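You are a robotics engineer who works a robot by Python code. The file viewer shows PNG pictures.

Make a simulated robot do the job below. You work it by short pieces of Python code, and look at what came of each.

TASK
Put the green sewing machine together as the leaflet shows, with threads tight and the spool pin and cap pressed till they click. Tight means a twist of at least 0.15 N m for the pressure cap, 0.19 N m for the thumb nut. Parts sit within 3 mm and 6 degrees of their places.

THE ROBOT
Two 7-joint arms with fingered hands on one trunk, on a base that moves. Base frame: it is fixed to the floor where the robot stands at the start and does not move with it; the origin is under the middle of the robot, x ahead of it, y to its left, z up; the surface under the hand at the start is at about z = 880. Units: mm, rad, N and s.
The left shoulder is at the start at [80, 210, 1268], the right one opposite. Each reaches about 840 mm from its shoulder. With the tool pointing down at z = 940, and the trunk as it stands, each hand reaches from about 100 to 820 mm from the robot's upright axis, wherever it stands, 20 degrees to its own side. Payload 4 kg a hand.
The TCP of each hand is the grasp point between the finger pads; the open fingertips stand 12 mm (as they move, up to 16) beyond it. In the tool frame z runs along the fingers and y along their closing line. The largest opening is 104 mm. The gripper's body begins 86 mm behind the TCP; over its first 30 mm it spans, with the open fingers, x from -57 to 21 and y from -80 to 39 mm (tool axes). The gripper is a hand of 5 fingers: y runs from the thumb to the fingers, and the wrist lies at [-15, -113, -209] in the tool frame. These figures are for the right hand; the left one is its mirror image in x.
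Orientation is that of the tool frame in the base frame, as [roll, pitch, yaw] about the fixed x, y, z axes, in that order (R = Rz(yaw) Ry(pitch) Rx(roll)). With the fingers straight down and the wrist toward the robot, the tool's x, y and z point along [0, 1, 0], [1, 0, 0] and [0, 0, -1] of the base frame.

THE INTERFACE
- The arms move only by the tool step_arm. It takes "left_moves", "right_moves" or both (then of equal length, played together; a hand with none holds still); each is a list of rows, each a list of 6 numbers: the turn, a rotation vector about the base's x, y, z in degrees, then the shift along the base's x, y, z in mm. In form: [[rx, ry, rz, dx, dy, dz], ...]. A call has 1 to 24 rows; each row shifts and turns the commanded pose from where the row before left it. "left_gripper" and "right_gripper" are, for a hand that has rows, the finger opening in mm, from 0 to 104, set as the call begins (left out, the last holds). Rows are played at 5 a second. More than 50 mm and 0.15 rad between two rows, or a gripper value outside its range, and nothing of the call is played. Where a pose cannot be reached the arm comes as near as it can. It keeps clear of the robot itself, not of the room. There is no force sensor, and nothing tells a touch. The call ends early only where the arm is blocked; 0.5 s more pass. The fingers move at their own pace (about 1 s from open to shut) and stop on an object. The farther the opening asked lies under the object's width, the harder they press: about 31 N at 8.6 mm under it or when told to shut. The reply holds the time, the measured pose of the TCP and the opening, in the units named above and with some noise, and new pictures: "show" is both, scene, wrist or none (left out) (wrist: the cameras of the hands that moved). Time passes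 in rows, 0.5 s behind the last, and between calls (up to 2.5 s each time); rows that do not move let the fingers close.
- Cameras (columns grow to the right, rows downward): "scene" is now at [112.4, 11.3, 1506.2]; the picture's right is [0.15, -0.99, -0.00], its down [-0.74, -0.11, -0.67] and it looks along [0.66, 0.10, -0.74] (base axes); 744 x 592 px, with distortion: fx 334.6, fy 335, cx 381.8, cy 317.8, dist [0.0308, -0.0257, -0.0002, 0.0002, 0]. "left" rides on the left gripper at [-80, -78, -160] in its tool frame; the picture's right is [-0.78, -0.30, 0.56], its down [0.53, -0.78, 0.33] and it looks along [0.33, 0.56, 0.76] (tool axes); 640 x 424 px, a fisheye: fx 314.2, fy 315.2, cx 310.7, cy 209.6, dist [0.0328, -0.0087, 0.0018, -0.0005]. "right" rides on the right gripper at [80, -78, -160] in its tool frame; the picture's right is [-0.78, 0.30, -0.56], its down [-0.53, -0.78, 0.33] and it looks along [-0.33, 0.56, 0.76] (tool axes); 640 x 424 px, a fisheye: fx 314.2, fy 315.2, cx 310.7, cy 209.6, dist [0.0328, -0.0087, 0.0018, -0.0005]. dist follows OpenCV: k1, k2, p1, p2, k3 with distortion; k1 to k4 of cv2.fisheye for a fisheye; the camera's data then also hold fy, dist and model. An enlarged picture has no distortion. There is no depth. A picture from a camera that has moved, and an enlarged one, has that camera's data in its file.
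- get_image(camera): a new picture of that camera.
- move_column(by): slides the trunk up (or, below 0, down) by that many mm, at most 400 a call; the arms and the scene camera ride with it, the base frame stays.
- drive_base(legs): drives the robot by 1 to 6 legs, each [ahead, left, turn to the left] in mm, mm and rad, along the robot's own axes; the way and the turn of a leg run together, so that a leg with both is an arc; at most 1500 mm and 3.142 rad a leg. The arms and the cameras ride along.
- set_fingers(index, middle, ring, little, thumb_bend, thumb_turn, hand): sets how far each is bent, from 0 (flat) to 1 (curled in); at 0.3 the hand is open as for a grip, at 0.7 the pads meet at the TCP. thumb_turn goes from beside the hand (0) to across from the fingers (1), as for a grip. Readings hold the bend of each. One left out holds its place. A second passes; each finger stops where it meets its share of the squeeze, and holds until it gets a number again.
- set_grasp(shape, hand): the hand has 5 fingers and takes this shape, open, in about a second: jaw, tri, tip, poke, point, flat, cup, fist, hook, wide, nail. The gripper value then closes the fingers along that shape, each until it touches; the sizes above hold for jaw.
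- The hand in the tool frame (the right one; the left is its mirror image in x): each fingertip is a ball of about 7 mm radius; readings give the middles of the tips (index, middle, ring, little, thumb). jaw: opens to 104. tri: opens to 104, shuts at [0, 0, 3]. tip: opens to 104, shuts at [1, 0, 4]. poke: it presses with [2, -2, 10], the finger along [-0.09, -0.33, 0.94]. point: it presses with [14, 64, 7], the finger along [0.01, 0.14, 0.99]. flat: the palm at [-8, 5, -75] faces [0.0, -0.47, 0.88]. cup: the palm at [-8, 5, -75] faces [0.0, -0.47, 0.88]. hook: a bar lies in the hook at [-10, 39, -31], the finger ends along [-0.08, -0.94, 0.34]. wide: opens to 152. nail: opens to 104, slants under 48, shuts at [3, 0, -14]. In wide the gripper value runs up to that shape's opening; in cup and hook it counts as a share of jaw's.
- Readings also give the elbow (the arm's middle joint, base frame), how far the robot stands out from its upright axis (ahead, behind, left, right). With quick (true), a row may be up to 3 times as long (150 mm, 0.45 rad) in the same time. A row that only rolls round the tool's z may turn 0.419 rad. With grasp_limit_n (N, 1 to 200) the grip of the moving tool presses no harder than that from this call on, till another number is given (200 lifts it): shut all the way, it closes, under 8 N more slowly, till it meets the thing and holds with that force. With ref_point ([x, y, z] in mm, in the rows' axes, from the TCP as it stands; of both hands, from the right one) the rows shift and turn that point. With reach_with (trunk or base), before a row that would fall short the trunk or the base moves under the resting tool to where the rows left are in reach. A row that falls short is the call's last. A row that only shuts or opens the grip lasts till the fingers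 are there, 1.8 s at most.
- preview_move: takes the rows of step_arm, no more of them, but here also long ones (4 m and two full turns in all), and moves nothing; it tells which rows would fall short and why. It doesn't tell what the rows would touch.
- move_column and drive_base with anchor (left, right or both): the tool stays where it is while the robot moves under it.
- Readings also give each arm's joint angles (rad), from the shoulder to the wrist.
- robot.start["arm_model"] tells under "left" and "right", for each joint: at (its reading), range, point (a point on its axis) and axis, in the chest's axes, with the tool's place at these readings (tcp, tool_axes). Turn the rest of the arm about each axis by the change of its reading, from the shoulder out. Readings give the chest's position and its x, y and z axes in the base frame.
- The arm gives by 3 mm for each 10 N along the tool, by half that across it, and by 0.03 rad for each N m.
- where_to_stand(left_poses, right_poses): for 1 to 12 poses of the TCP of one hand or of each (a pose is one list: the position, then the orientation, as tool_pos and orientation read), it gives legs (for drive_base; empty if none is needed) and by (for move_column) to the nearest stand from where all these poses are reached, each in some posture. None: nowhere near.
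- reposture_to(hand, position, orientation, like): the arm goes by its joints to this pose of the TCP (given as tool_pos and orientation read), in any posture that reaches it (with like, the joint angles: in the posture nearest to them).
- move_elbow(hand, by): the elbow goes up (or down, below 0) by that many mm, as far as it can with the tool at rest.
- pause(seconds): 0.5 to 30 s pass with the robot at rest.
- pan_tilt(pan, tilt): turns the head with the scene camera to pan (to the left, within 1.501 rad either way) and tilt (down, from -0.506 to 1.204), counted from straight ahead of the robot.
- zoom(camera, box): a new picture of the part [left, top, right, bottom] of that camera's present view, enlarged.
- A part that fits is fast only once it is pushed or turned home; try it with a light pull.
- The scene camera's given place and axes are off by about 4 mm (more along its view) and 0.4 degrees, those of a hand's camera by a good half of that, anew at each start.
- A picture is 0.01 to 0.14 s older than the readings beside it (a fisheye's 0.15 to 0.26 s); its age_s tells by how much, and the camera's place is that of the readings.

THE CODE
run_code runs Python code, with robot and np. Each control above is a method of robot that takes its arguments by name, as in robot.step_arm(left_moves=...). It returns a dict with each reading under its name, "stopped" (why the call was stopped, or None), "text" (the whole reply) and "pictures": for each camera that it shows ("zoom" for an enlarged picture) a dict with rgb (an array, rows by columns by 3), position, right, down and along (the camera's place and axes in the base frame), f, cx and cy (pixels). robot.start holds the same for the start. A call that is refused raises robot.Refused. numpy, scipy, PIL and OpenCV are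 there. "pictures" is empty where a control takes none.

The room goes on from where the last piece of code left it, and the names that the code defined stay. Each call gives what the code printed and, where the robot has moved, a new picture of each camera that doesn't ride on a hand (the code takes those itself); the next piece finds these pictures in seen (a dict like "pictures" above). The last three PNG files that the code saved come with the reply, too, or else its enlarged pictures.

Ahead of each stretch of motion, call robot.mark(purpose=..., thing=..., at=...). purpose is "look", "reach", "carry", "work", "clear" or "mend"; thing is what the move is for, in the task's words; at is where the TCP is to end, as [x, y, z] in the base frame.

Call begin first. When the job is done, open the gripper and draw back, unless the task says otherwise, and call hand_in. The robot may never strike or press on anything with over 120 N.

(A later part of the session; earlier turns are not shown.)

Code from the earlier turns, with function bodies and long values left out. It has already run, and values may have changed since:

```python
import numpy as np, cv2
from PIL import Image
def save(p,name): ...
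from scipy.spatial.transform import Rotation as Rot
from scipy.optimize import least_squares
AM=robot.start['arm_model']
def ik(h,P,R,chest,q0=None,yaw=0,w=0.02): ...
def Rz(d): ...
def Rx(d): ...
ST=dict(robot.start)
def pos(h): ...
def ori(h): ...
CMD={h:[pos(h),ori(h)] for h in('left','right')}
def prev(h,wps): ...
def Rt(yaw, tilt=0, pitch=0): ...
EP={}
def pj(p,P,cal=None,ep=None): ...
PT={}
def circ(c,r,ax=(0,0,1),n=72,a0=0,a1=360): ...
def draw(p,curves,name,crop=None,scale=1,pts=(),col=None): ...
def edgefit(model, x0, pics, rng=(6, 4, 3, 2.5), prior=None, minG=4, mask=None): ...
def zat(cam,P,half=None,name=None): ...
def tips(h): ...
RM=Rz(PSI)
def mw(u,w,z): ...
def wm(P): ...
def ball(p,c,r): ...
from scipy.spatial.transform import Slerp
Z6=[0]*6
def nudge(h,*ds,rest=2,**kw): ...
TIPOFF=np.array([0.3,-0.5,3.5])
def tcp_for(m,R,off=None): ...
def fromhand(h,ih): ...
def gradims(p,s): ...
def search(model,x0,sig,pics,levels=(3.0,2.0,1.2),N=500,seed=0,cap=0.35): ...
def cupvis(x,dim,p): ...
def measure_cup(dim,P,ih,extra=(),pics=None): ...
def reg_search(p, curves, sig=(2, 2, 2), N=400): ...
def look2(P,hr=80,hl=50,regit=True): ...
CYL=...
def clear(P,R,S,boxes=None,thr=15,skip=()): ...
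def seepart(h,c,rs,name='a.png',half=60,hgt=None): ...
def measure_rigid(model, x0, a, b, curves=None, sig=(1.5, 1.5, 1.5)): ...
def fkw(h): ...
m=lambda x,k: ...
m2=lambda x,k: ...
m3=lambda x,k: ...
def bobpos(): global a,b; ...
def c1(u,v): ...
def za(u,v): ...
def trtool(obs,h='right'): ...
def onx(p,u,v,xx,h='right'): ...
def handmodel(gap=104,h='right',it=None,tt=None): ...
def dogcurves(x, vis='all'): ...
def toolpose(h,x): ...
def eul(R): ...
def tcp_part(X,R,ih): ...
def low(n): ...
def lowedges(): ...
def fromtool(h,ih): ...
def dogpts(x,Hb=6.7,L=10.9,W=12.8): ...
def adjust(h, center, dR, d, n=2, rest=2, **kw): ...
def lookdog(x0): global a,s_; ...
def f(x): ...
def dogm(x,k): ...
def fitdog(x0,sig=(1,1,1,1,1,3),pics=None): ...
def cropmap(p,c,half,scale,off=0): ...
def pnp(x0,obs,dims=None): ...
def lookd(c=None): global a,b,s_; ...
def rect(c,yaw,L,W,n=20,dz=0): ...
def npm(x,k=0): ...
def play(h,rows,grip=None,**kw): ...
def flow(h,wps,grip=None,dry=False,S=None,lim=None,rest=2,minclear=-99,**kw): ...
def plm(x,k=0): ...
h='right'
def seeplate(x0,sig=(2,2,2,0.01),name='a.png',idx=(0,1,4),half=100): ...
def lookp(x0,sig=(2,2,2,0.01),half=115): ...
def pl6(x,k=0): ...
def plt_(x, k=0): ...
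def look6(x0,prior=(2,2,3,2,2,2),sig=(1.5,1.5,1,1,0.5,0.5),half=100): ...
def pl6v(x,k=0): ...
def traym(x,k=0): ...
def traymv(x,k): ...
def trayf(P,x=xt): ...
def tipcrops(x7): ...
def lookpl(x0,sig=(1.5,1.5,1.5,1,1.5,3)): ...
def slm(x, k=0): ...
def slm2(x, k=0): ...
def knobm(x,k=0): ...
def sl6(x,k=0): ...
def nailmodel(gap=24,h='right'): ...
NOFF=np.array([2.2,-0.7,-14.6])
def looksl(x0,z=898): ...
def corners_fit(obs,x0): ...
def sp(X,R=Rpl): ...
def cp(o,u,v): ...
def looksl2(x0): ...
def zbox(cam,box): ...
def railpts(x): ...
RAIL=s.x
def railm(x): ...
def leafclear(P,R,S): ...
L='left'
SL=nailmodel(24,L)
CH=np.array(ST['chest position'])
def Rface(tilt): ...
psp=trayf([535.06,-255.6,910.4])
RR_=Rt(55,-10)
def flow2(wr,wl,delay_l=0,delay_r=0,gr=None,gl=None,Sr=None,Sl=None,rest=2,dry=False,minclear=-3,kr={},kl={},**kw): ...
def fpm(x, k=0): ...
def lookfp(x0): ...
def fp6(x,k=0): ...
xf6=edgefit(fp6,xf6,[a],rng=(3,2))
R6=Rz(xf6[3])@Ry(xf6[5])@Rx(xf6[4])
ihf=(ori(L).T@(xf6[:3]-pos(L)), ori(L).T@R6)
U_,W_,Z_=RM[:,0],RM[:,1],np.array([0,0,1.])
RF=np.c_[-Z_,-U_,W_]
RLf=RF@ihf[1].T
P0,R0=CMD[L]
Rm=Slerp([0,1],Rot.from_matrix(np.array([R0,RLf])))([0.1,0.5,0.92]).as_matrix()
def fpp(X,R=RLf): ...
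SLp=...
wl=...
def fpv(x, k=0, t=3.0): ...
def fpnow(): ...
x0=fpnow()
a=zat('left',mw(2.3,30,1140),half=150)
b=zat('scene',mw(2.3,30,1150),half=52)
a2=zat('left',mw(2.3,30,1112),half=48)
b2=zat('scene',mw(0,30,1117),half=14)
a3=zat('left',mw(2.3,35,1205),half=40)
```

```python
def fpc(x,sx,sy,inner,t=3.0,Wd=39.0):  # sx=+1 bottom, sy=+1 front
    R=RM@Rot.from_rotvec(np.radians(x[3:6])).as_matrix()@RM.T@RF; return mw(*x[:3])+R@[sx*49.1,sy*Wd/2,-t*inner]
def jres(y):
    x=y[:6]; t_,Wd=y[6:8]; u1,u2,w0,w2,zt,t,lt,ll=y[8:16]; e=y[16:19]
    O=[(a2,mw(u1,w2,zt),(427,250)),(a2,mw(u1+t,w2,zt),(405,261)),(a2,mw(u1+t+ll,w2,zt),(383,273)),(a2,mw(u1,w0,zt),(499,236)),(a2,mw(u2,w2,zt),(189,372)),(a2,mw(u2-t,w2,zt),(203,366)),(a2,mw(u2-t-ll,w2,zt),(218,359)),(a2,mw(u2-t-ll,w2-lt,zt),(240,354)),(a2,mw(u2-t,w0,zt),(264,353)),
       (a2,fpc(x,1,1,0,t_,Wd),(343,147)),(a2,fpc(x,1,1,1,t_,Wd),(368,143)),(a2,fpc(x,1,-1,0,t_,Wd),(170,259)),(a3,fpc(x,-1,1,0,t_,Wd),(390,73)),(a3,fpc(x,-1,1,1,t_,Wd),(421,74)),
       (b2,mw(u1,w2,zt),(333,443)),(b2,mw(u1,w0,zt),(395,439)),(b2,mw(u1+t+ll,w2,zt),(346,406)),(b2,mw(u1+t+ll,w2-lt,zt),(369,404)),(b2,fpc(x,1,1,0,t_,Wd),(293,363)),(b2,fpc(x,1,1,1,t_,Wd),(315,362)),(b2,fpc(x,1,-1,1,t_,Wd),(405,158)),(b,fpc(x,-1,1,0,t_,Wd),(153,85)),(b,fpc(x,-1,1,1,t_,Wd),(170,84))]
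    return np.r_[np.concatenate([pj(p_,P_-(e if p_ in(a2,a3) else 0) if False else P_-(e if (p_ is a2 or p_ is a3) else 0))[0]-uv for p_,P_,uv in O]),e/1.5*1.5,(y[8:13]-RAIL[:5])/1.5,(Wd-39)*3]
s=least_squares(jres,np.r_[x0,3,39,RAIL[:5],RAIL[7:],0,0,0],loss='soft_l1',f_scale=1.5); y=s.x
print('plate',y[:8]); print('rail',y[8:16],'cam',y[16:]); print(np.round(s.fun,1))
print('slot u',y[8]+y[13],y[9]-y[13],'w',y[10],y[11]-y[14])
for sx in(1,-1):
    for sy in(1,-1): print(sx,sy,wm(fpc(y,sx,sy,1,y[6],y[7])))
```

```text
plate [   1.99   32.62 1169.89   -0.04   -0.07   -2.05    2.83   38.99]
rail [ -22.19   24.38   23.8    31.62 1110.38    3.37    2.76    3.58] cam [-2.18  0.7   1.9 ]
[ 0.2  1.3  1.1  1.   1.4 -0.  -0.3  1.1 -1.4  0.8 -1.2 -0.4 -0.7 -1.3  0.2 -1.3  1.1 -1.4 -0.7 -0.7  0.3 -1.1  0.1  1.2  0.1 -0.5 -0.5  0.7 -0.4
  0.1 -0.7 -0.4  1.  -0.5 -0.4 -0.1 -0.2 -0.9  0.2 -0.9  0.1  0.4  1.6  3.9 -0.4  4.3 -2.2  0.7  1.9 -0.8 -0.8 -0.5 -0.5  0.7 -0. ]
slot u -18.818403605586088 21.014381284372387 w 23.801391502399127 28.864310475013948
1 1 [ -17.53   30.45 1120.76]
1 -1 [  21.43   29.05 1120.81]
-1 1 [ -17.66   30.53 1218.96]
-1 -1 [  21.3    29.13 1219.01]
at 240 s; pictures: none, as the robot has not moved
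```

```python
RAIL2=y[8:16].copy(); FT=2.83
adjust(L,mw(*y[:3]),Rz(2.05),RM@[-0.85,-5.05,-7.3],n=2,rest=2)
def lookslot(xg,sig=(1,1,1.2,0.4,0.4,1)):
    a=zat('left',mw(1,28,1140),half=150); b=zat('scene',mw(1,28,1150),half=52); a2=zat('left',mw(1,28,1110),half=48); b2=zat('scene',mw(0,28,1113),half=14)
    u1,u2,w0,w2,zt,t,lt,ll=RAIL2; L_=lambda A,B,n=30: np.linspace(mw(*A),mw(*B),n)
    rl=[L_((u1,w2,zt-25),(u1,w2,zt)),L_((u1+t+ll,w2,zt-25),(u1+t+ll,w2,zt)),L_((u1,w0,zt-25),(u1,w0,zt)),L_((u2,w2,zt-25),(u2,w2,zt)),L_((u2-t-ll,w2,zt-25),(u2-t-ll,w2,zt)),L_((u1,w2,zt),(u1,w0,zt),12),L_((u1,w2,zt),(u1+t+ll,w2,zt),10),L_((u2,w2,zt),(u2-t-ll,w2,zt),10)]
    EP[a2['ep']]=np.zeros(6); e=search(lambda x,k:[c-x for c in rl],[-2,0.7,1.9],[1.2,1.2,1.2],[a2],N=300); e=edgefit(lambda x,k:[c-x for c in rl],e,[a2],rng=(3,2),prior=[3,3,3]); EP[a2['ep']]=np.r_[e,0,0,0]
    def m_(x,k):
        o=fpv(x,t=FT); return [[o[0],o[1],o[2],o[3],o[5]],[o[4],o[5],o[6],o[7],o[1]]][k]
    x=search(m_,xg,sig,[a,b],N=400); x=edgefit(m_,x,[a,b],rng=(2,1.5))
    draw(a2,rl+m_(x,0),'a.png'); draw(b2,rl[:3]+m_(x,1),'b.png')
    print('front bottom inner',wm(fpc(x,1,1,1,FT)),'rear',wm(fpc(x,1,-1,1,FT)),'| slot u -18.8..21.0, w 23.8..28.9, top 1110.4'); return x
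x1=lookslot(np.r_[y[:3]+[-0.85,-5.05,-7.3],0,0,0])
```

```text
left t 240.9 pos [ 695.   385.7 1162.2] dev [ 0.93 -0.37  0.14] rot dev [ 0.23  0.15 -0.17] gap 6.1
search [-0.53 -0.08  4.1 ] 125.9
fit [ 0.93 -1.26  4.4 ] med res 0.23 n 138
search [   0.46   27.32 1163.34    0.37   -0.42   -0.37] 179.3
fit [   0.41   27.32 1163.24    0.46   -0.01   -0.3 ] med res 0.36 n 210
front bottom inner [ -19.09   25.   1114.11] rear [  19.91   24.79 1114.12] | slot u -18.8..21.0, w 23.8..28.9, top 1110.4
at 241 s; pictures: scene, a.png, b.png
```

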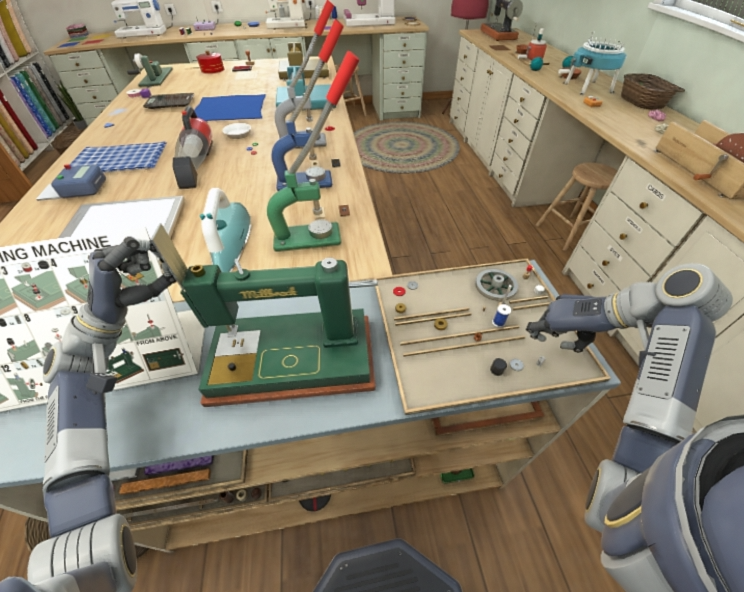

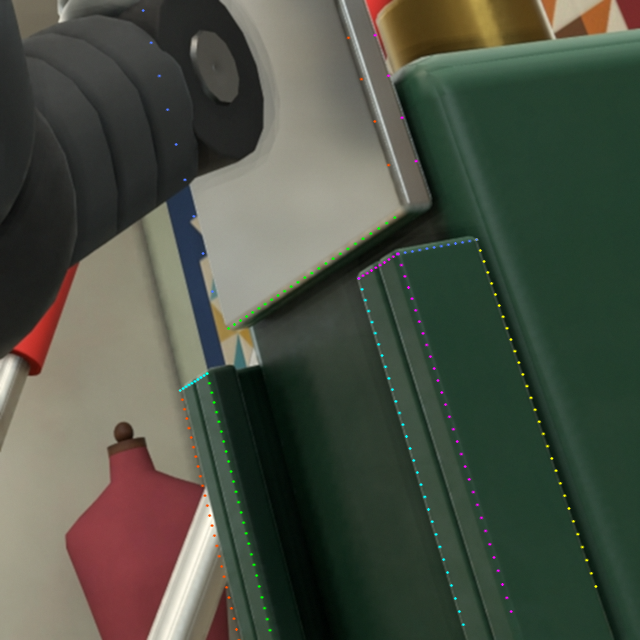

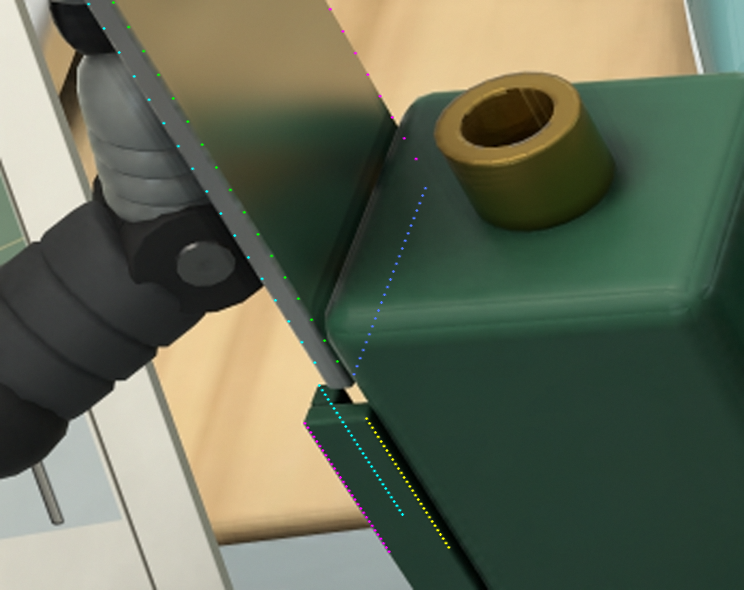

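```python
nudge(L,RM@[0.65,0,-2],(0,0,-2.5),(0,0,-2.5),rest=2)
a2=zat('left',mw(1,28,1110),half=48); b2=zat('scene',mw(0,28,1113),half=14); save(a2,'a.png'); save(b2,'b.png'); print(fpnow())
```

```text
left t 242.0 pos [ 695.8  387.5 1157.4] dev [1.08 1.49 2.34] rot dev [ 0.21  0.08 -0.11] gap 6.1
[   2.92   31.62 1155.06    0.2     0.09    1.94]
at 242 s; pictures: scene, a.png, b.png
```

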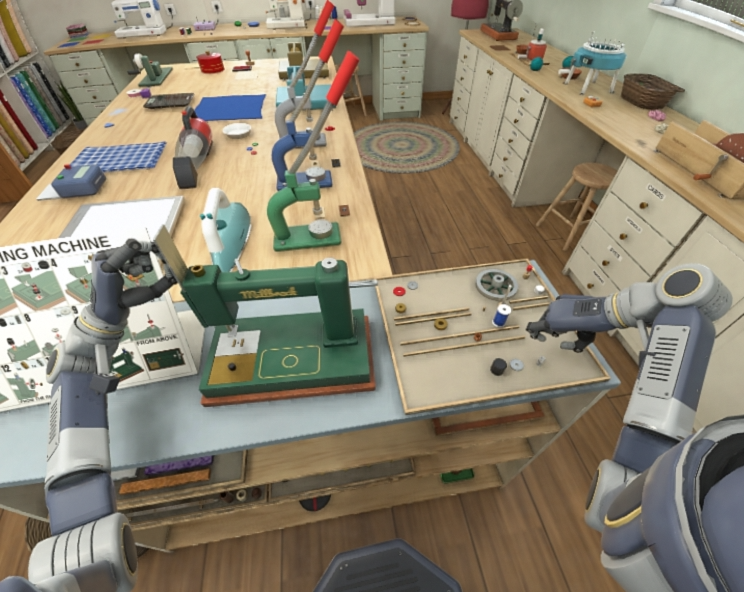

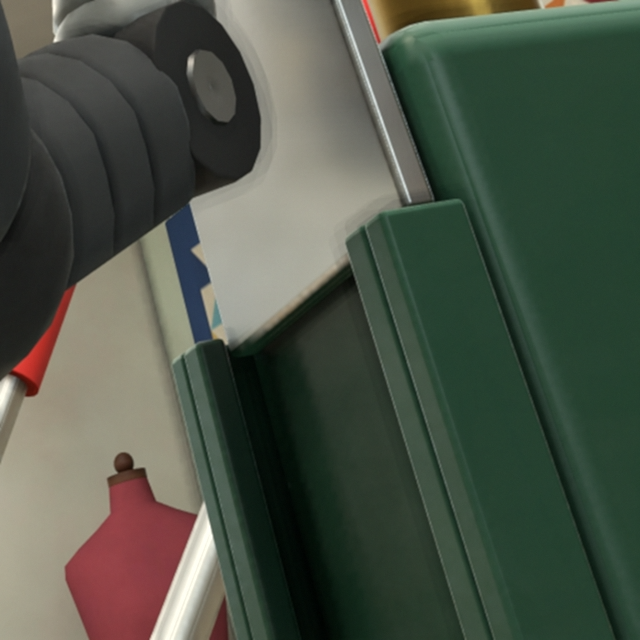

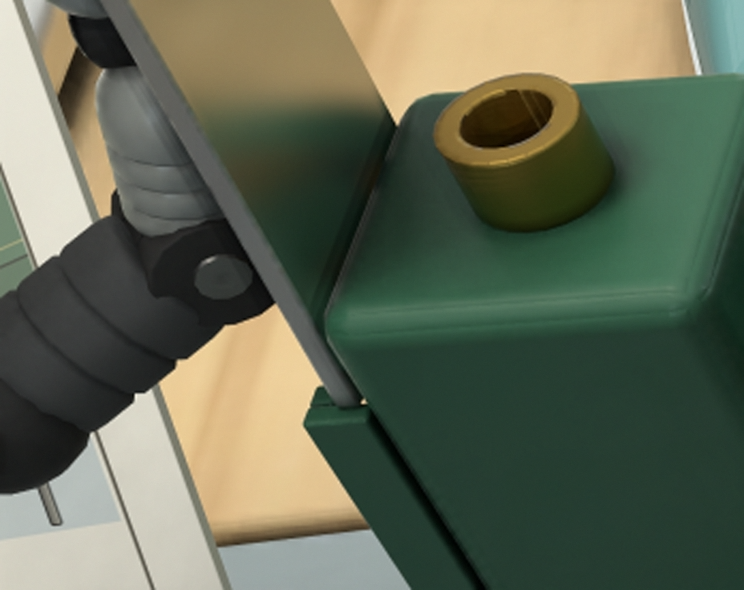

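```python
u1,u2,w0,w2,zt,t,lt,ll=RAIL2
a3=zat('left',mw(21,27,1110),half=18); a4=zat('left',mw(-19,27,1110),half=18)
Image.fromarray(np.hstack([a3['rgb'],a4['rgb']])).save('a.png')
Image.fromarray(cv2.resize(b2['rgb'][350:450,290:400],None,fx=7,fy=7,interpolation=cv2.INTER_CUBIC)).save('b.png')
```

```text
at 242 s; pictures: a.png, b.png
```

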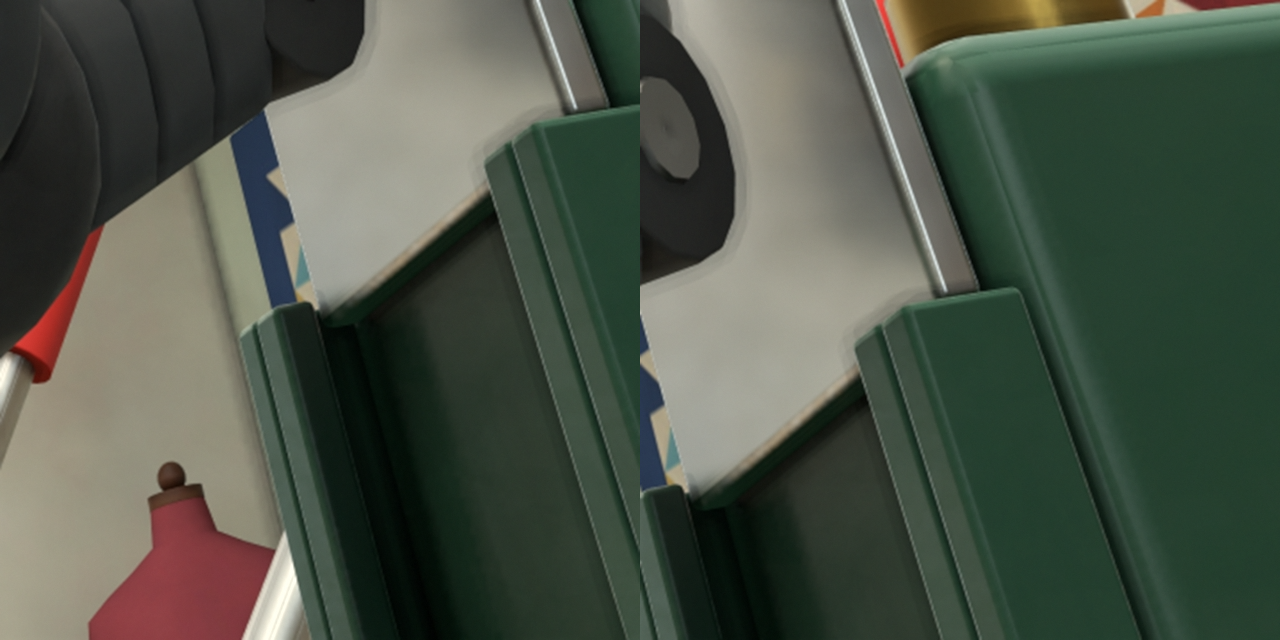

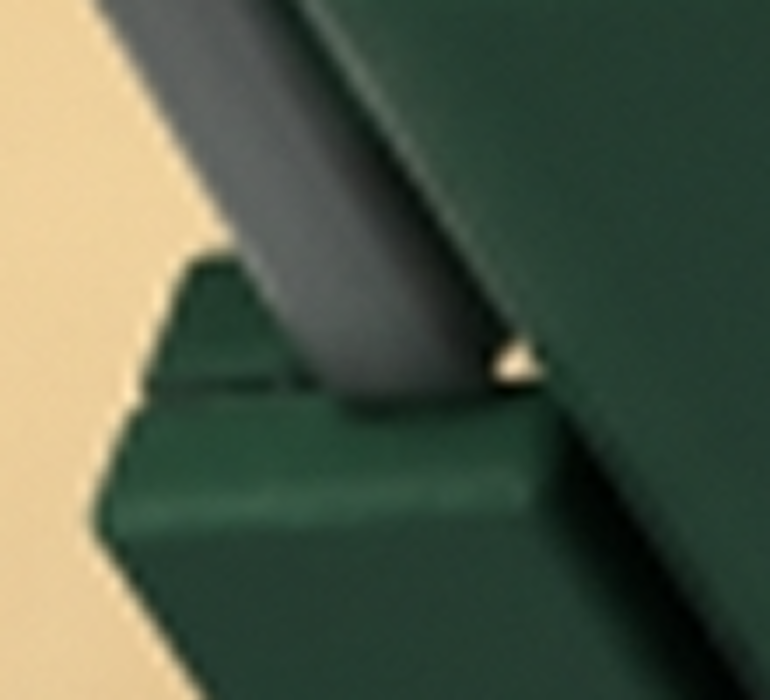

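```python
nudge(L,(0,0,2.3),RM@[0.9,0,0],RM@[0.1,0,-2],(0,0,-3),rest=2)
a2=zat('left',mw(1,28,1110),half=48); b2=zat('scene',mw(0,28,1113),half=14); save(a2,'a.png'); save(b2,'b.png'); print(fpnow())
```

```text
left t 243.3 pos [ 694.9  388.2 1155.6] dev [-0.81  2.29  3.24] rot dev [ 0.26 -0.03 -0.28] gap 6.0
[   1.96   32.25 1153.25    0.26   -0.      1.77]
at 243 s; pictures: scene, a.png, b.png
```

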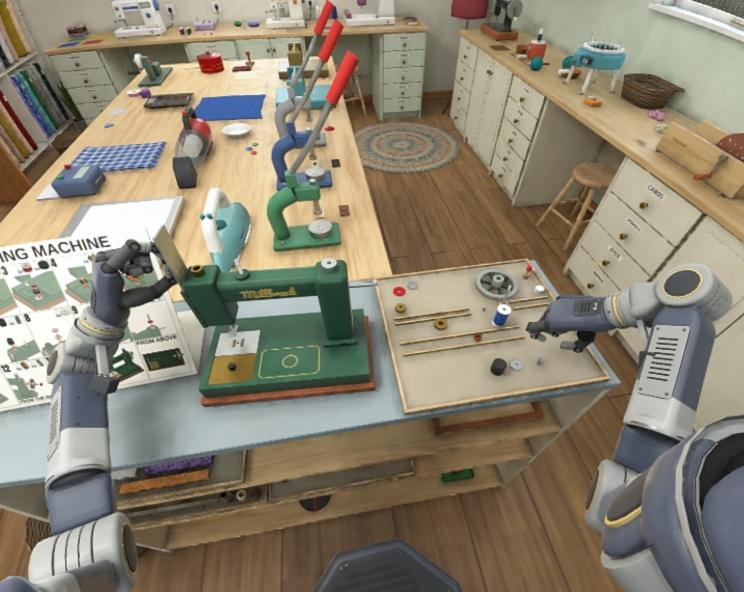

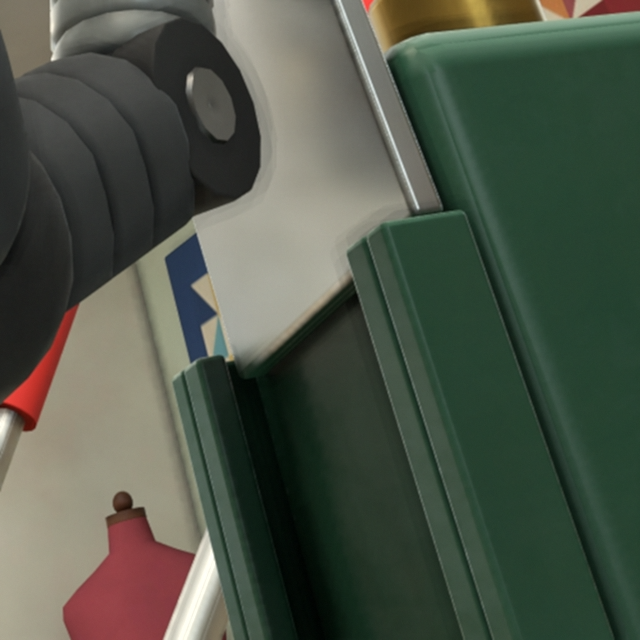

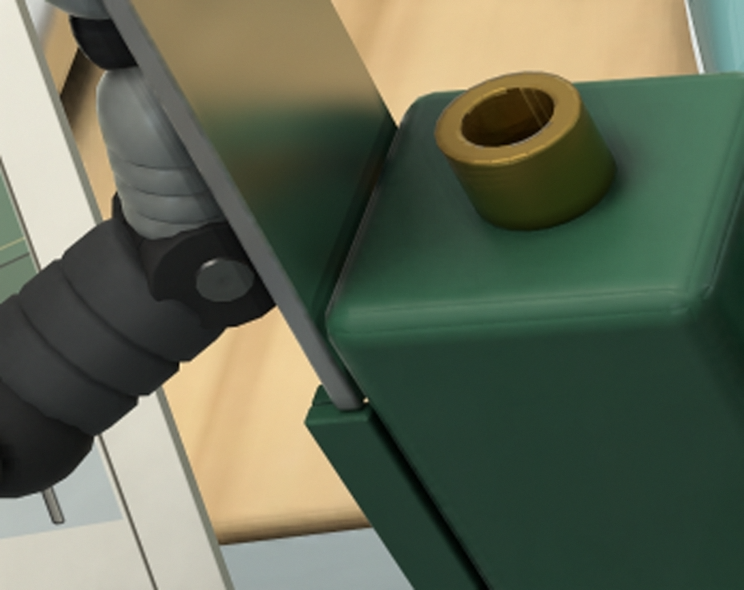

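```python
nudge(L,(0,0,5.5),RM@[0.8,0,1.5],rest=2)
x2=lookslot(x1+[1.5,0,-2.5,0,0,0],sig=(1,1,1.2,0.5,1.5,1))
```

```text
left t 244.2 pos [ 695.7  387.1 1159.5] dev [-0.81  1.27  0.14] rot dev [ 0.33  0.21 -0.35] gap 6.8
search [-1.14 -0.22  1.7 ] 140.1
fit [-1.1  -0.19  1.7 ] med res 0.41 n 137
search [   2.39   27.87 1159.87   -0.15    3.37   -0.04] 181.9
fit [   2.32   27.74 1159.73   -0.31    3.23   -0.4 ] med res 0.33 n 207
front bottom inner [ -19.93   24.79 1111.83] rear [  19.     24.51 1109.63] | slot u -18.8..21.0, w 23.8..28.9, top 1110.4
at 244 s; pictures: scene, a.png, b.png
```

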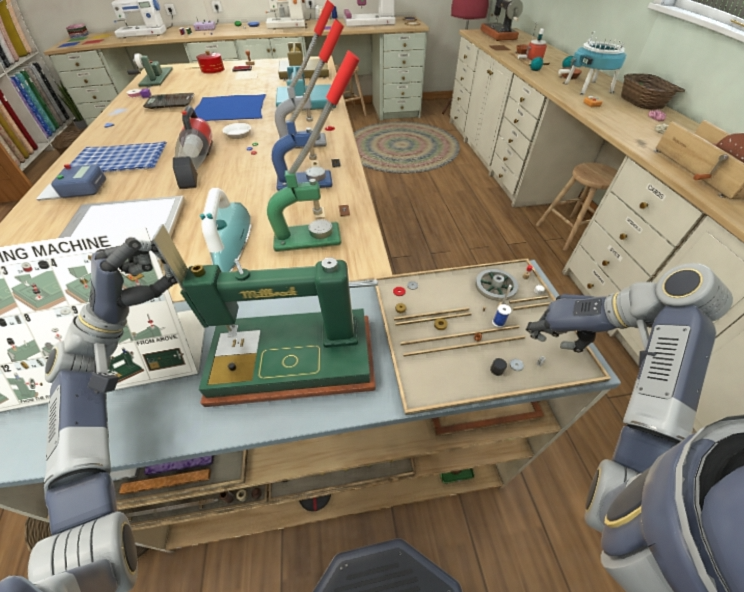

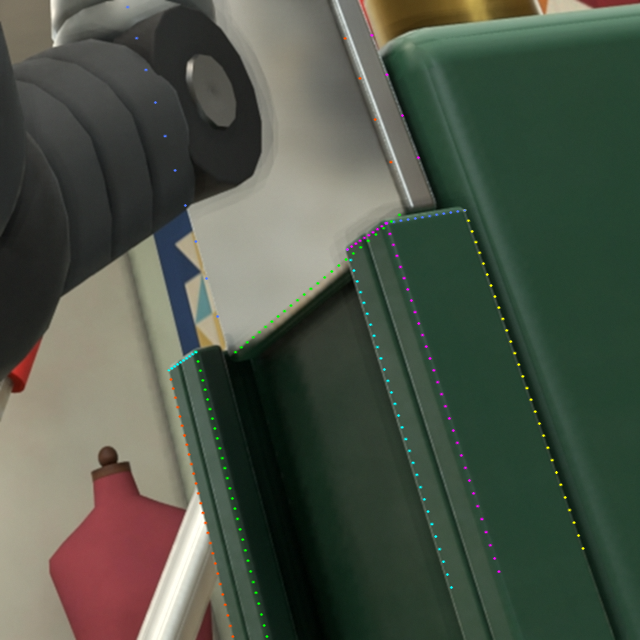

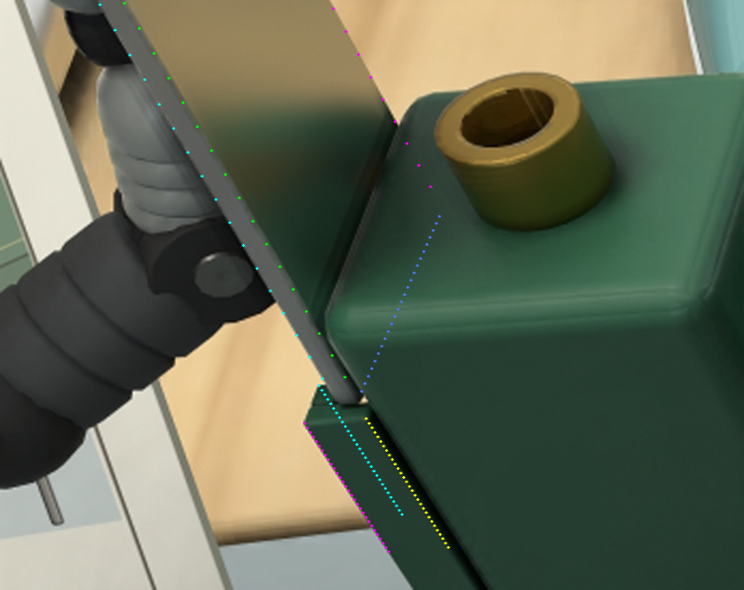

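```python
nudge(L,RM@[1.9,0.2,0],rest=0)
piv=fpc(x2,1,0,0,FT)+RM@[1.9,0,0]
adjust(L,piv,Rot.from_rotvec(np.radians(-2.6)*W_).as_matrix(),[0,0,-2.5],n=2,rest=0)
nudge(L,(0,0,-3),rest=2)
x3=lookslot(np.array([1.5,27.9,1154.3,0,0.6,0]),sig=(1,1,2,0.5,1.2,1))
```

```text
left t 244.7 pos [ 699.   387.2 1159.8] dev [0.58 1.36 0.44] rot dev [ 0.28  0.18 -0.29] gap 6.9
left t 245.4 pos [ 697.4  385.5 1156.8] dev [ 1.21 -0.56 -0.63] rot dev [-0.11  0.09  0.25] gap 7.0
left t 246.0 pos [ 695.9  387.2 1153.6] dev [-0.29  1.14 -0.83] rot dev [-0.04  0.06  0.25] gap 7.0
search [-1.23  0.36  2.48] 142.9
fit [-1.04  0.31  2.32] med res 0.38 n 132
search [   1.66   27.8  1154.77   -0.19   -0.18   -0.13] 168.2
fit [   1.54   27.66 1154.83   -0.15   -0.43   -0.39] med res 0.43 n 188
front bottom inner [ -17.62   24.83 1105.6 ] rear [  21.38   24.57 1105.89] | slot u -18.8..21.0, w 23.8..28.9, top 1110.4
at 246 s; pictures: scene, a.png, b.png
```

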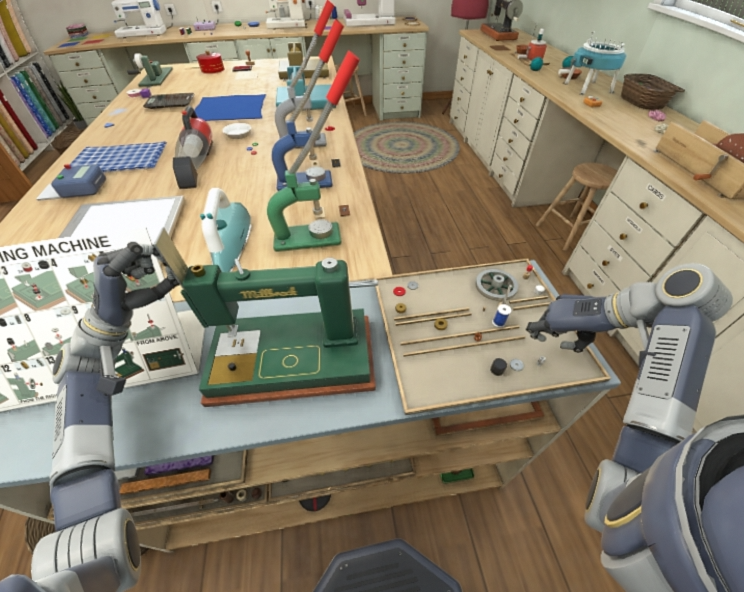

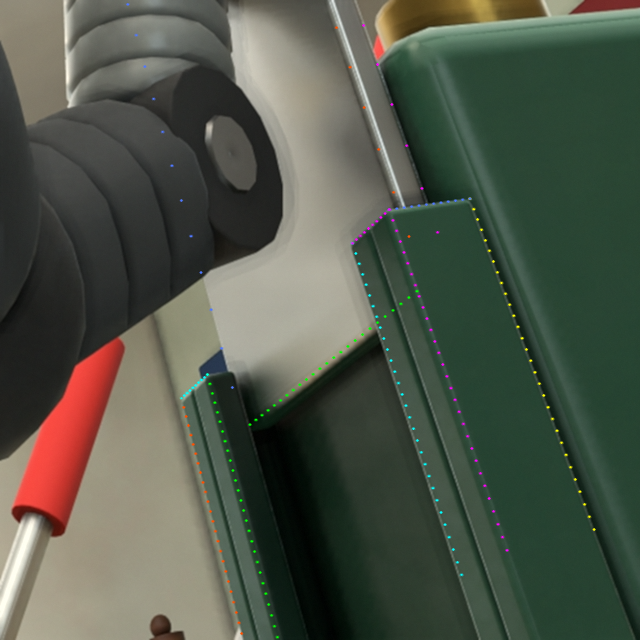

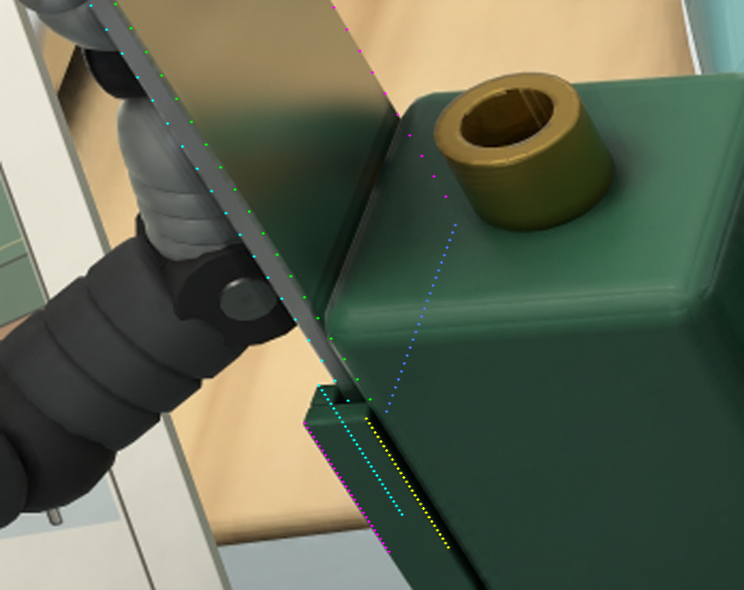

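```python
nudge(L,RM@[-0.3,0,-7],(0,0,-9),(0,0,-9),rest=0)
dv_=pos(L)-CMD[L][0]
if dv_[2]<2.5:
    nudge(L,(0,0,-12),(0,0,-14),(0,0,-13),(0,0,-7),(0,0,-3),rest=2)
print(ST['left_fingertips'],ST['left_joint angles'])
a=zat('left',mw(1,28,1060),half=120); b=zat('scene',mw(0,35,1075),half=40); save(a,'a.png'); save(b,'b.png')
```

```text
left t 247.0 pos [ 695.6  386.1 1130. ] dev [-0.29  0.01  0.57] rot dev [-0.16  0.06  0.19] gap 7.0
left t 248.5 pos [ 695.9  387.2 1081.3] dev [0.01 1.11 0.87] rot dev [-0.11  0.09  0.25] gap 6.9
[[-3.8, 9.5, -14.0], [9.2, -2.6, -59.5], [24.9, -3.5, -64.7], [36.9, -6.5, -70.8], [-2.5, -13.1, -15.1]] [0.581, 0.665, -0.374, 0.649, 2.536, -1.637, -1.864]
at 249 s; pictures: scene, a.png, b.png
```

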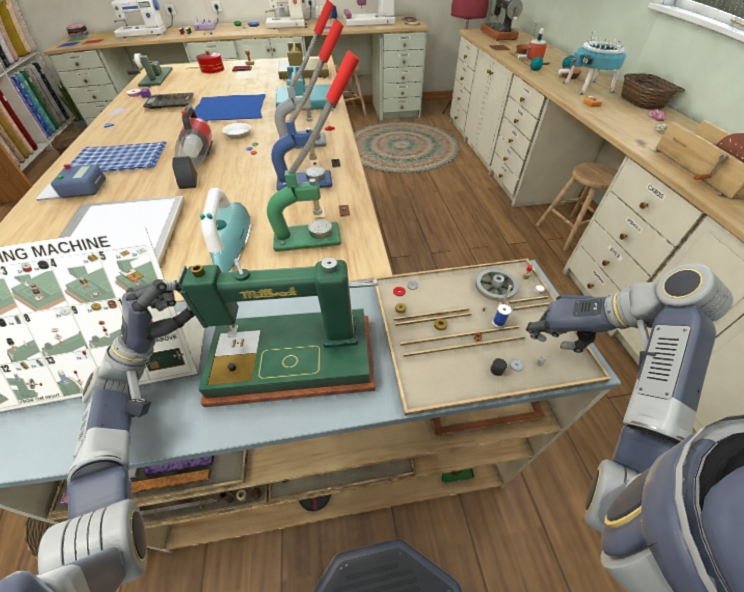

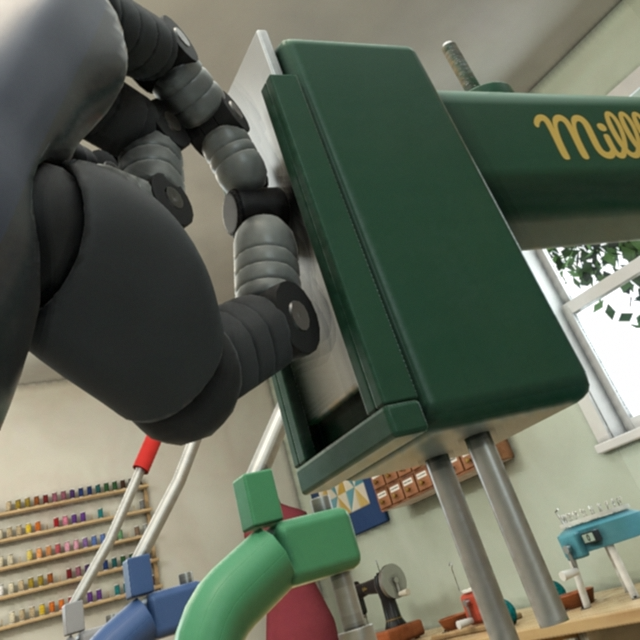

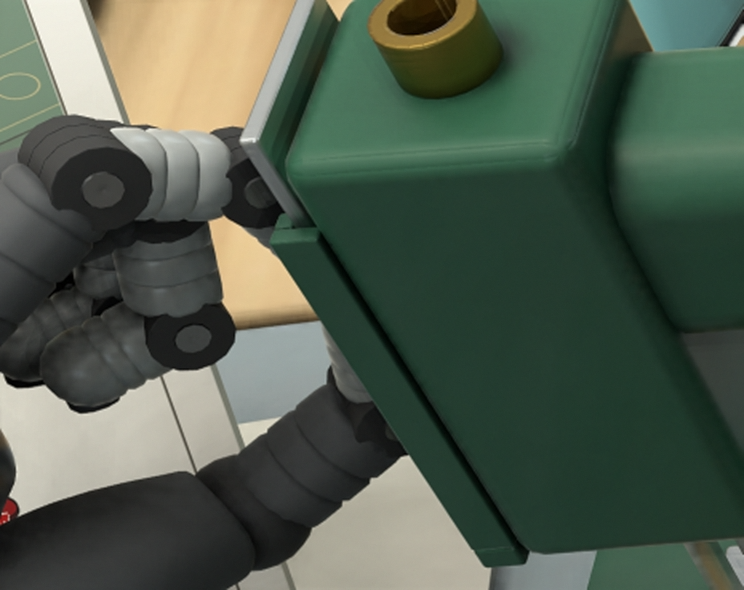

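```python
q0R=np.array(ST['right_joint angles']); rgR=np.array(AM['right']['range'])
def scan(hh,X,CHx,yaws,tl=0,q=None,off=TIPOFF):
    rg_=np.array(AM[hh]['range']); q=np.array([0.3,0.9,-1.1,1.2,0.5,-1.1,0.]) if q is None else q; out=[]
    for yw in yaws:
        R=Rt(yw,tl); P=tcp_for(X,R,off); q2,e=ik(hh,P,R,CHx,q); m=np.minimum(q2-rg_[:,0],rg_[:,1]-q2)
        out.append(f"{yw}:{'ok' if e<1 else 'X'}{m.min():.2f}/{m.argmin()}"); q=q2 if e<1 else q
    return ' '.join(out)
for dz in(0,100,190):
    for dy in(0,80):
        CHx=CH+[0,dy,dz]
        print('dz',dz,'dy',dy,'R boss',scan('right',mw(3,0,1145),CHx,range(-45,136,22)))
for dz in(0,100,190):
    print('dz',dz,'L boss',scan('left',mw(3,0,1145),CH+[0,0,dz],range(65,-136,-22)))
z1_=zat('right',[534,-185,905],half=75); save(z1_,'a.png'); z2_=zat('scene',[533,-205,900],half=34); save(z2_,'b.png')
z3_=zbox('scene',[0,280,70,340]); save(z3_,'c.png')
```

```text
dz 0 dy 0 R boss -45:X0.01/3 -23:ok0.31/5 -1:ok0.36/5 21:ok0.45/5 43:ok0.52/5 65:ok0.53/5 87:ok0.32/3 109:X0.01/3 131:X0.01/3
dz 0 dy 80 R boss -45:ok0.04/5 -23:ok0.11/5 -1:ok0.22/5 21:ok0.33/5 43:ok0.39/5 65:ok0.40/5 87:ok0.35/5 109:ok0.19/3 131:X0.01/3
dz 100 dy 0 R boss -45:X0.01/3 -23:ok0.42/5 -1:ok0.50/5 21:ok0.61/5 43:ok0.69/5 65:ok0.70/5 87:ok0.40/3 109:X0.01/3 131:X0.01/3
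dz 100 dy 80 R boss -45:ok0.16/5 -23:ok0.25/5 -1:ok0.38/5 21:ok0.49/5 43:ok0.55/5 65:ok0.54/5 87:ok0.47/5 109:ok0.30/3 131:X0.01/3
dz 190 dy 0 R boss -45:X0.01/3 -23:ok0.32/3 -1:ok0.66/3 21:ok0.80/5 43:ok0.80/3 65:ok0.65/3 87:ok0.29/3 109:X0.01/3 131:X0.01/3
dz 190 dy 80 R boss -45:ok0.32/5 -23:ok0.42/5 -1:ok0.57/5 21:ok0.71/5 43:ok0.78/5 65:ok0.77/5 87:ok0.65/3 109:ok0.15/3 131:X0.01/3
dz 0 L boss 65:ok0.01/5 43:ok0.10/5 21:ok0.14/5 -1:ok0.12/5 -23:ok0.05/5 -45:ok0.01/5 -67:ok0.01/5 -89:ok0.01/5 -111:ok0.01/5 -133:X0.01/2
dz 100 L boss 65:ok0.01/5 43:ok0.14/5 21:ok0.25/5 -1:ok0.29/5 -23:ok0.27/5 -45:ok0.20/5 -67:ok0.12/5 -89:ok0.06/5 -111:ok0.01/5 -133:ok0.01/5
dz 190 L boss 65:ok0.13/5 43:ok0.30/5 21:ok0.46/5 -1:ok0.56/5 -23:ok0.57/5 -45:ok0.51/5 -67:ok0.41/5 -89:ok0.32/5 -111:ok0.22/5 -133:ok0.12/5
at 249 s; pictures: a.png, b.png, c.png
```

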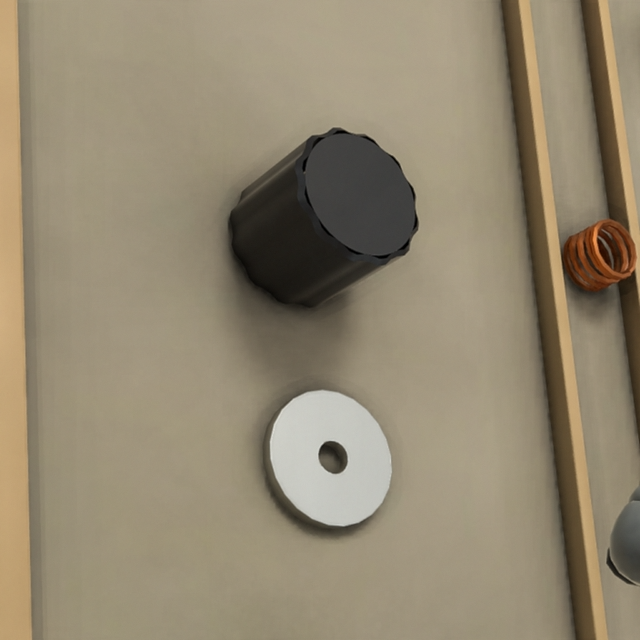

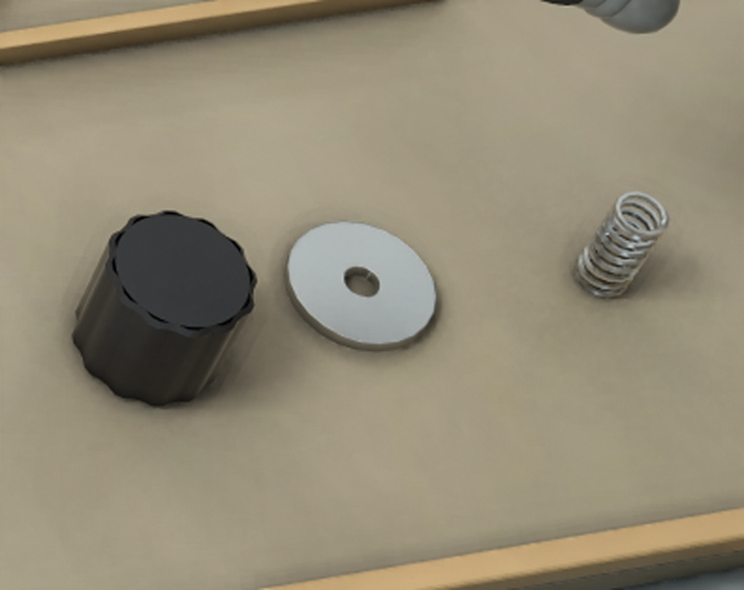

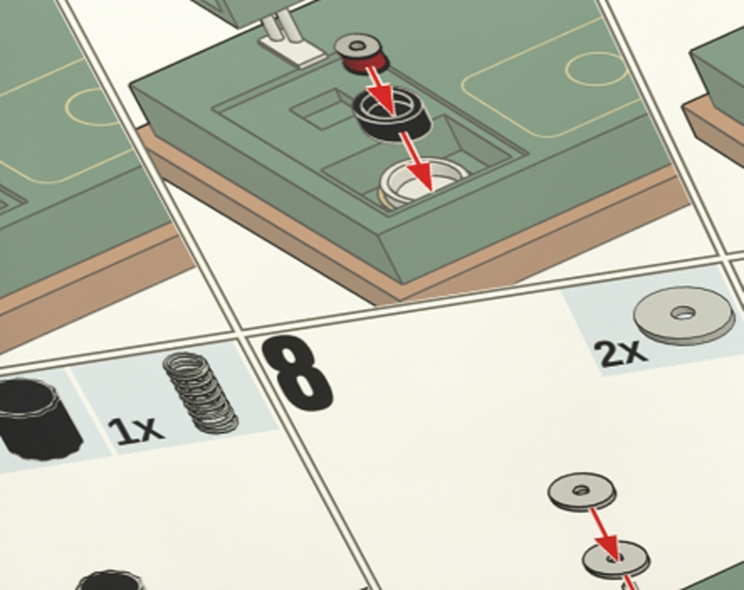

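```python
def fishuv(hh,P,R,X):
    s_=-1 if hh=='left' else 1
    C=P+R@[80*s_,-78,-160]; Rc=R@np.array([[-0.78,0.30*s_,-0.56*s_],[-0.53*s_,-0.78,0.33],[-0.33*s_,0.56,0.76]]).T
    v=(np.atleast_2d(X)-C)@Rc; th=np.arctan2(np.hypot(v[:,0],v[:,1]),v[:,2]); r_=314.5*th*(1+0.0328*th**2)/np.hypot(v[:,0],v[:,1])
    return np.round(C),np.round(np.c_[310.7+v[:,0]*r_,209.6+v[:,1]*r_])
TOP=[PT['boss'],PT['stud'],PT['sock'],mw(3,-211,1205),mw(3,30,1070)]
P0,R0=CMD[L]; print(fishuv(L,P0,R0,TOP))
for X,pt,yw in(([690,560,1190],0,0),([690,560,1170],-18,0),([690,555,1160],-28,-8),([680,550,1150],-35,-10)):
    R=Rz(yw)@R0@Rx(-pt); print(X,pt,yw,np.round(R[:,2],2),*fishuv(L,np.array(X),R,TOP),leafclear(X,R,SL),np.round(ik(L,np.array(X,float),R,CH,np.array(ST['left_joint angles']))[0],2))
```

```text
(array([552., 484., 993.]), array([[333., 192.],
       [397., 184.],
       [500., 208.],
       [467., 162.],
       [324., 273.]]))
[690, 560, 1190] 0 0 [ 0.47 -0.88  0.07] [ 546.  658. 1103.] [[514. 306.]
 [538. 284.]
 [585. 281.]
 [559. 240.]
 [532. 378.]] (88.5, [15, -62, -128]) [ 0.76  1.08 -0.27  0.27  2.49 -1.85 -1.6 ]
[690, 560, 1170] -18 0 [ 0.45 -0.86 -0.24] [ 537.  676. 1135.] [[478. 243.]
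 [498. 219.]
 [538. 211.]
 [513. 172.]
 [499. 310.]] (98.0, [40, -3, -48]) [ 0.86  1.13 -0.48  0.37  2.39 -1.79 -1.57]
[690, 555, 1160] -28 -8 [ 0.3  -0.86 -0.41] [ 554.  695. 1156.] [[438. 223.]
 [452. 200.]
 [485. 191.]
 [462. 154.]
 [460. 285.]] (89.1, [40, -3, -48]) [ 0.76  1.33 -0.14  0.04  1.87 -1.99 -1.66]
[680, 550, 1150] -35 -10 [ 0.25 -0.82 -0.52] [ 550.  694. 1167.] [[409. 206.]
 [423. 182.]
 [455. 171.]
 [432. 134.]
 [433. 267.]] (92.9, [40, -3, -48]) [ 0.79  1.35 -0.88  0.1   2.48 -1.98 -1.67]
at 249 s; pictures: none, as the robot has not moved
```

```python
for X,pt,yw in(([630,530,1150],-20,0),([620,530,1150],-28,0),([610,530,1140],-30,10),([630,520,1130],-30,5)):
    R=Rz(yw)@R0@Rx(-pt); print(X,pt,yw,np.round(R[:,2],2),*fishuv(L,np.array(X),R,TOP),leafclear(X,R,SL),np.round(ik(L,np.array(X,float),R,CH,np.array(ST['left_joint angles']))[0],2))
```

```text
[630, 530, 1150] -20 0 [ 0.44 -0.85 -0.28] [ 477.  647. 1121.] [[413. 253.]
 [440. 228.]
 [493. 216.]
 [469. 177.]
 [428. 318.]] (139.4, [40, -3, -48]) [ 0.9   0.8  -0.19  0.88  2.1  -1.77 -1.36]
[620, 530, 1150] -28 0 [ 0.42 -0.81 -0.41] [ 466.  650. 1146.] [[396. 237.]
 [421. 210.]
 [472. 193.]
 [448. 155.]
 [412. 300.]] (150.4, [40, -3, -48]) [ 0.95  0.82 -0.23  0.97  2.02 -1.77 -1.29]
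[610, 530, 1140] -30 10 [ 0.55 -0.71 -0.44] [ 438.  621. 1142.] [[406. 215.]
 [435. 184.]
 [493. 163.]
 [467. 124.]
 [421. 279.]] (163.1, [40, -3, -48]) [ 0.96  0.66 -0.13  1.22  1.88 -1.67 -1.22]
[630, 520, 1130] -30 5 [ 0.48 -0.76 -0.44] [ 466.  626. 1132.] [[396. 210.]
 [424. 181.]
 [480. 164.]
 [454. 124.]
 [413. 276.]] (136.4, [40, -3, -48]) [ 0.9   0.73 -0.14  1.07  1.9  -1.71 -1.29]
at 249 s; pictures: none, as the robot has not moved
```

```python
nudge(L,(0,0,-4),(0,0,-2.5),rest=0)
robot.mark(purpose='clear',thing='face plate',at=[630,525,1150])
play(L,[Z6],grip=22)
P0,R0=CMD[L]; RLv=Rz(3)@R0@Rx(28)
zs=zat('scene',psp,half=14); xs_=search(lambda x,k:[circ([x[0],x[1],910.4],4.7,n=40),circ([x[0],x[1],889.9],4.9,n=20,a0=110,a1=230)],psp[:2],[2,2],[zs],N=200)
psp2=np.r_[xs_,910.4]
wl=[(P0+RM@[-3,22,0],R0),(P0+RM@[-30,75,25],R0@Rx(8)),([630,525,1150],RLv)]
wr=[(tcp_for([psp2[0],psp2[1],922],RR_,NOFF),RR_)]
flow2(wr,wl,delay_r=3,Sr=nailmodel(26),Sl=nailmodel(22,L),kr=dict(v=16,v0=8,v1=5,acc=6),kl=dict(v=40,v0=7,v1=10,acc=12,blend=25),minclear=-6)
c=zat('left',mw(2,30,1075),half=62); draw(c,fpv(np.array([1.1,27.8,1071.1,0,0,0]))[:4],'c.png'); b=zat('scene',mw(0,25,1110),half=20); save(b,'b.png')
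a=zat('right',psp2-[0,0,5],half=45); T=tips(h); draw(a,[circ(psp2,4.7),circ(psp2-[0,0,20.5],4.9)]+[ball(a,T[i],7) for i in (0,4)],'a.png')
```

```text
left t 249.3 pos [ 695.6  386.6 1074.8] dev [-0.29  0.51  0.87] rot dev [-0.01  0.14  0.13] gap 6.9
search [ 531.02 -256.91] 47.9
right rows 5 near {}
left rows 8 near {'rail': (-1.1, [-1, -18, -15], 0)}
every row is in reach
right t 253.6 pos [ 535.1 -258.2  908.4] dev [-0.17  0.83  0.4 ] rot dev [-0.    0.04  0.01] gap 26.2
elbow [234.9, -167.8, 998.1] [1.155, 0.515, -0.44, 1.452, 0.897, -1.756, -1.527]
left t 253.6 pos [ 629.7  525.6 1153.2] dev [-0.3  0.6  3.2] rot dev [-0.03  0.2  -0.29] gap 23.3
elbow [283.8, 568.9, 1053.5] [1.086, 0.84, -0.501, 1.019, 2.189, -1.63, -1.323]
at 254 s; pictures: scene, c.png, b.png, a.png
```

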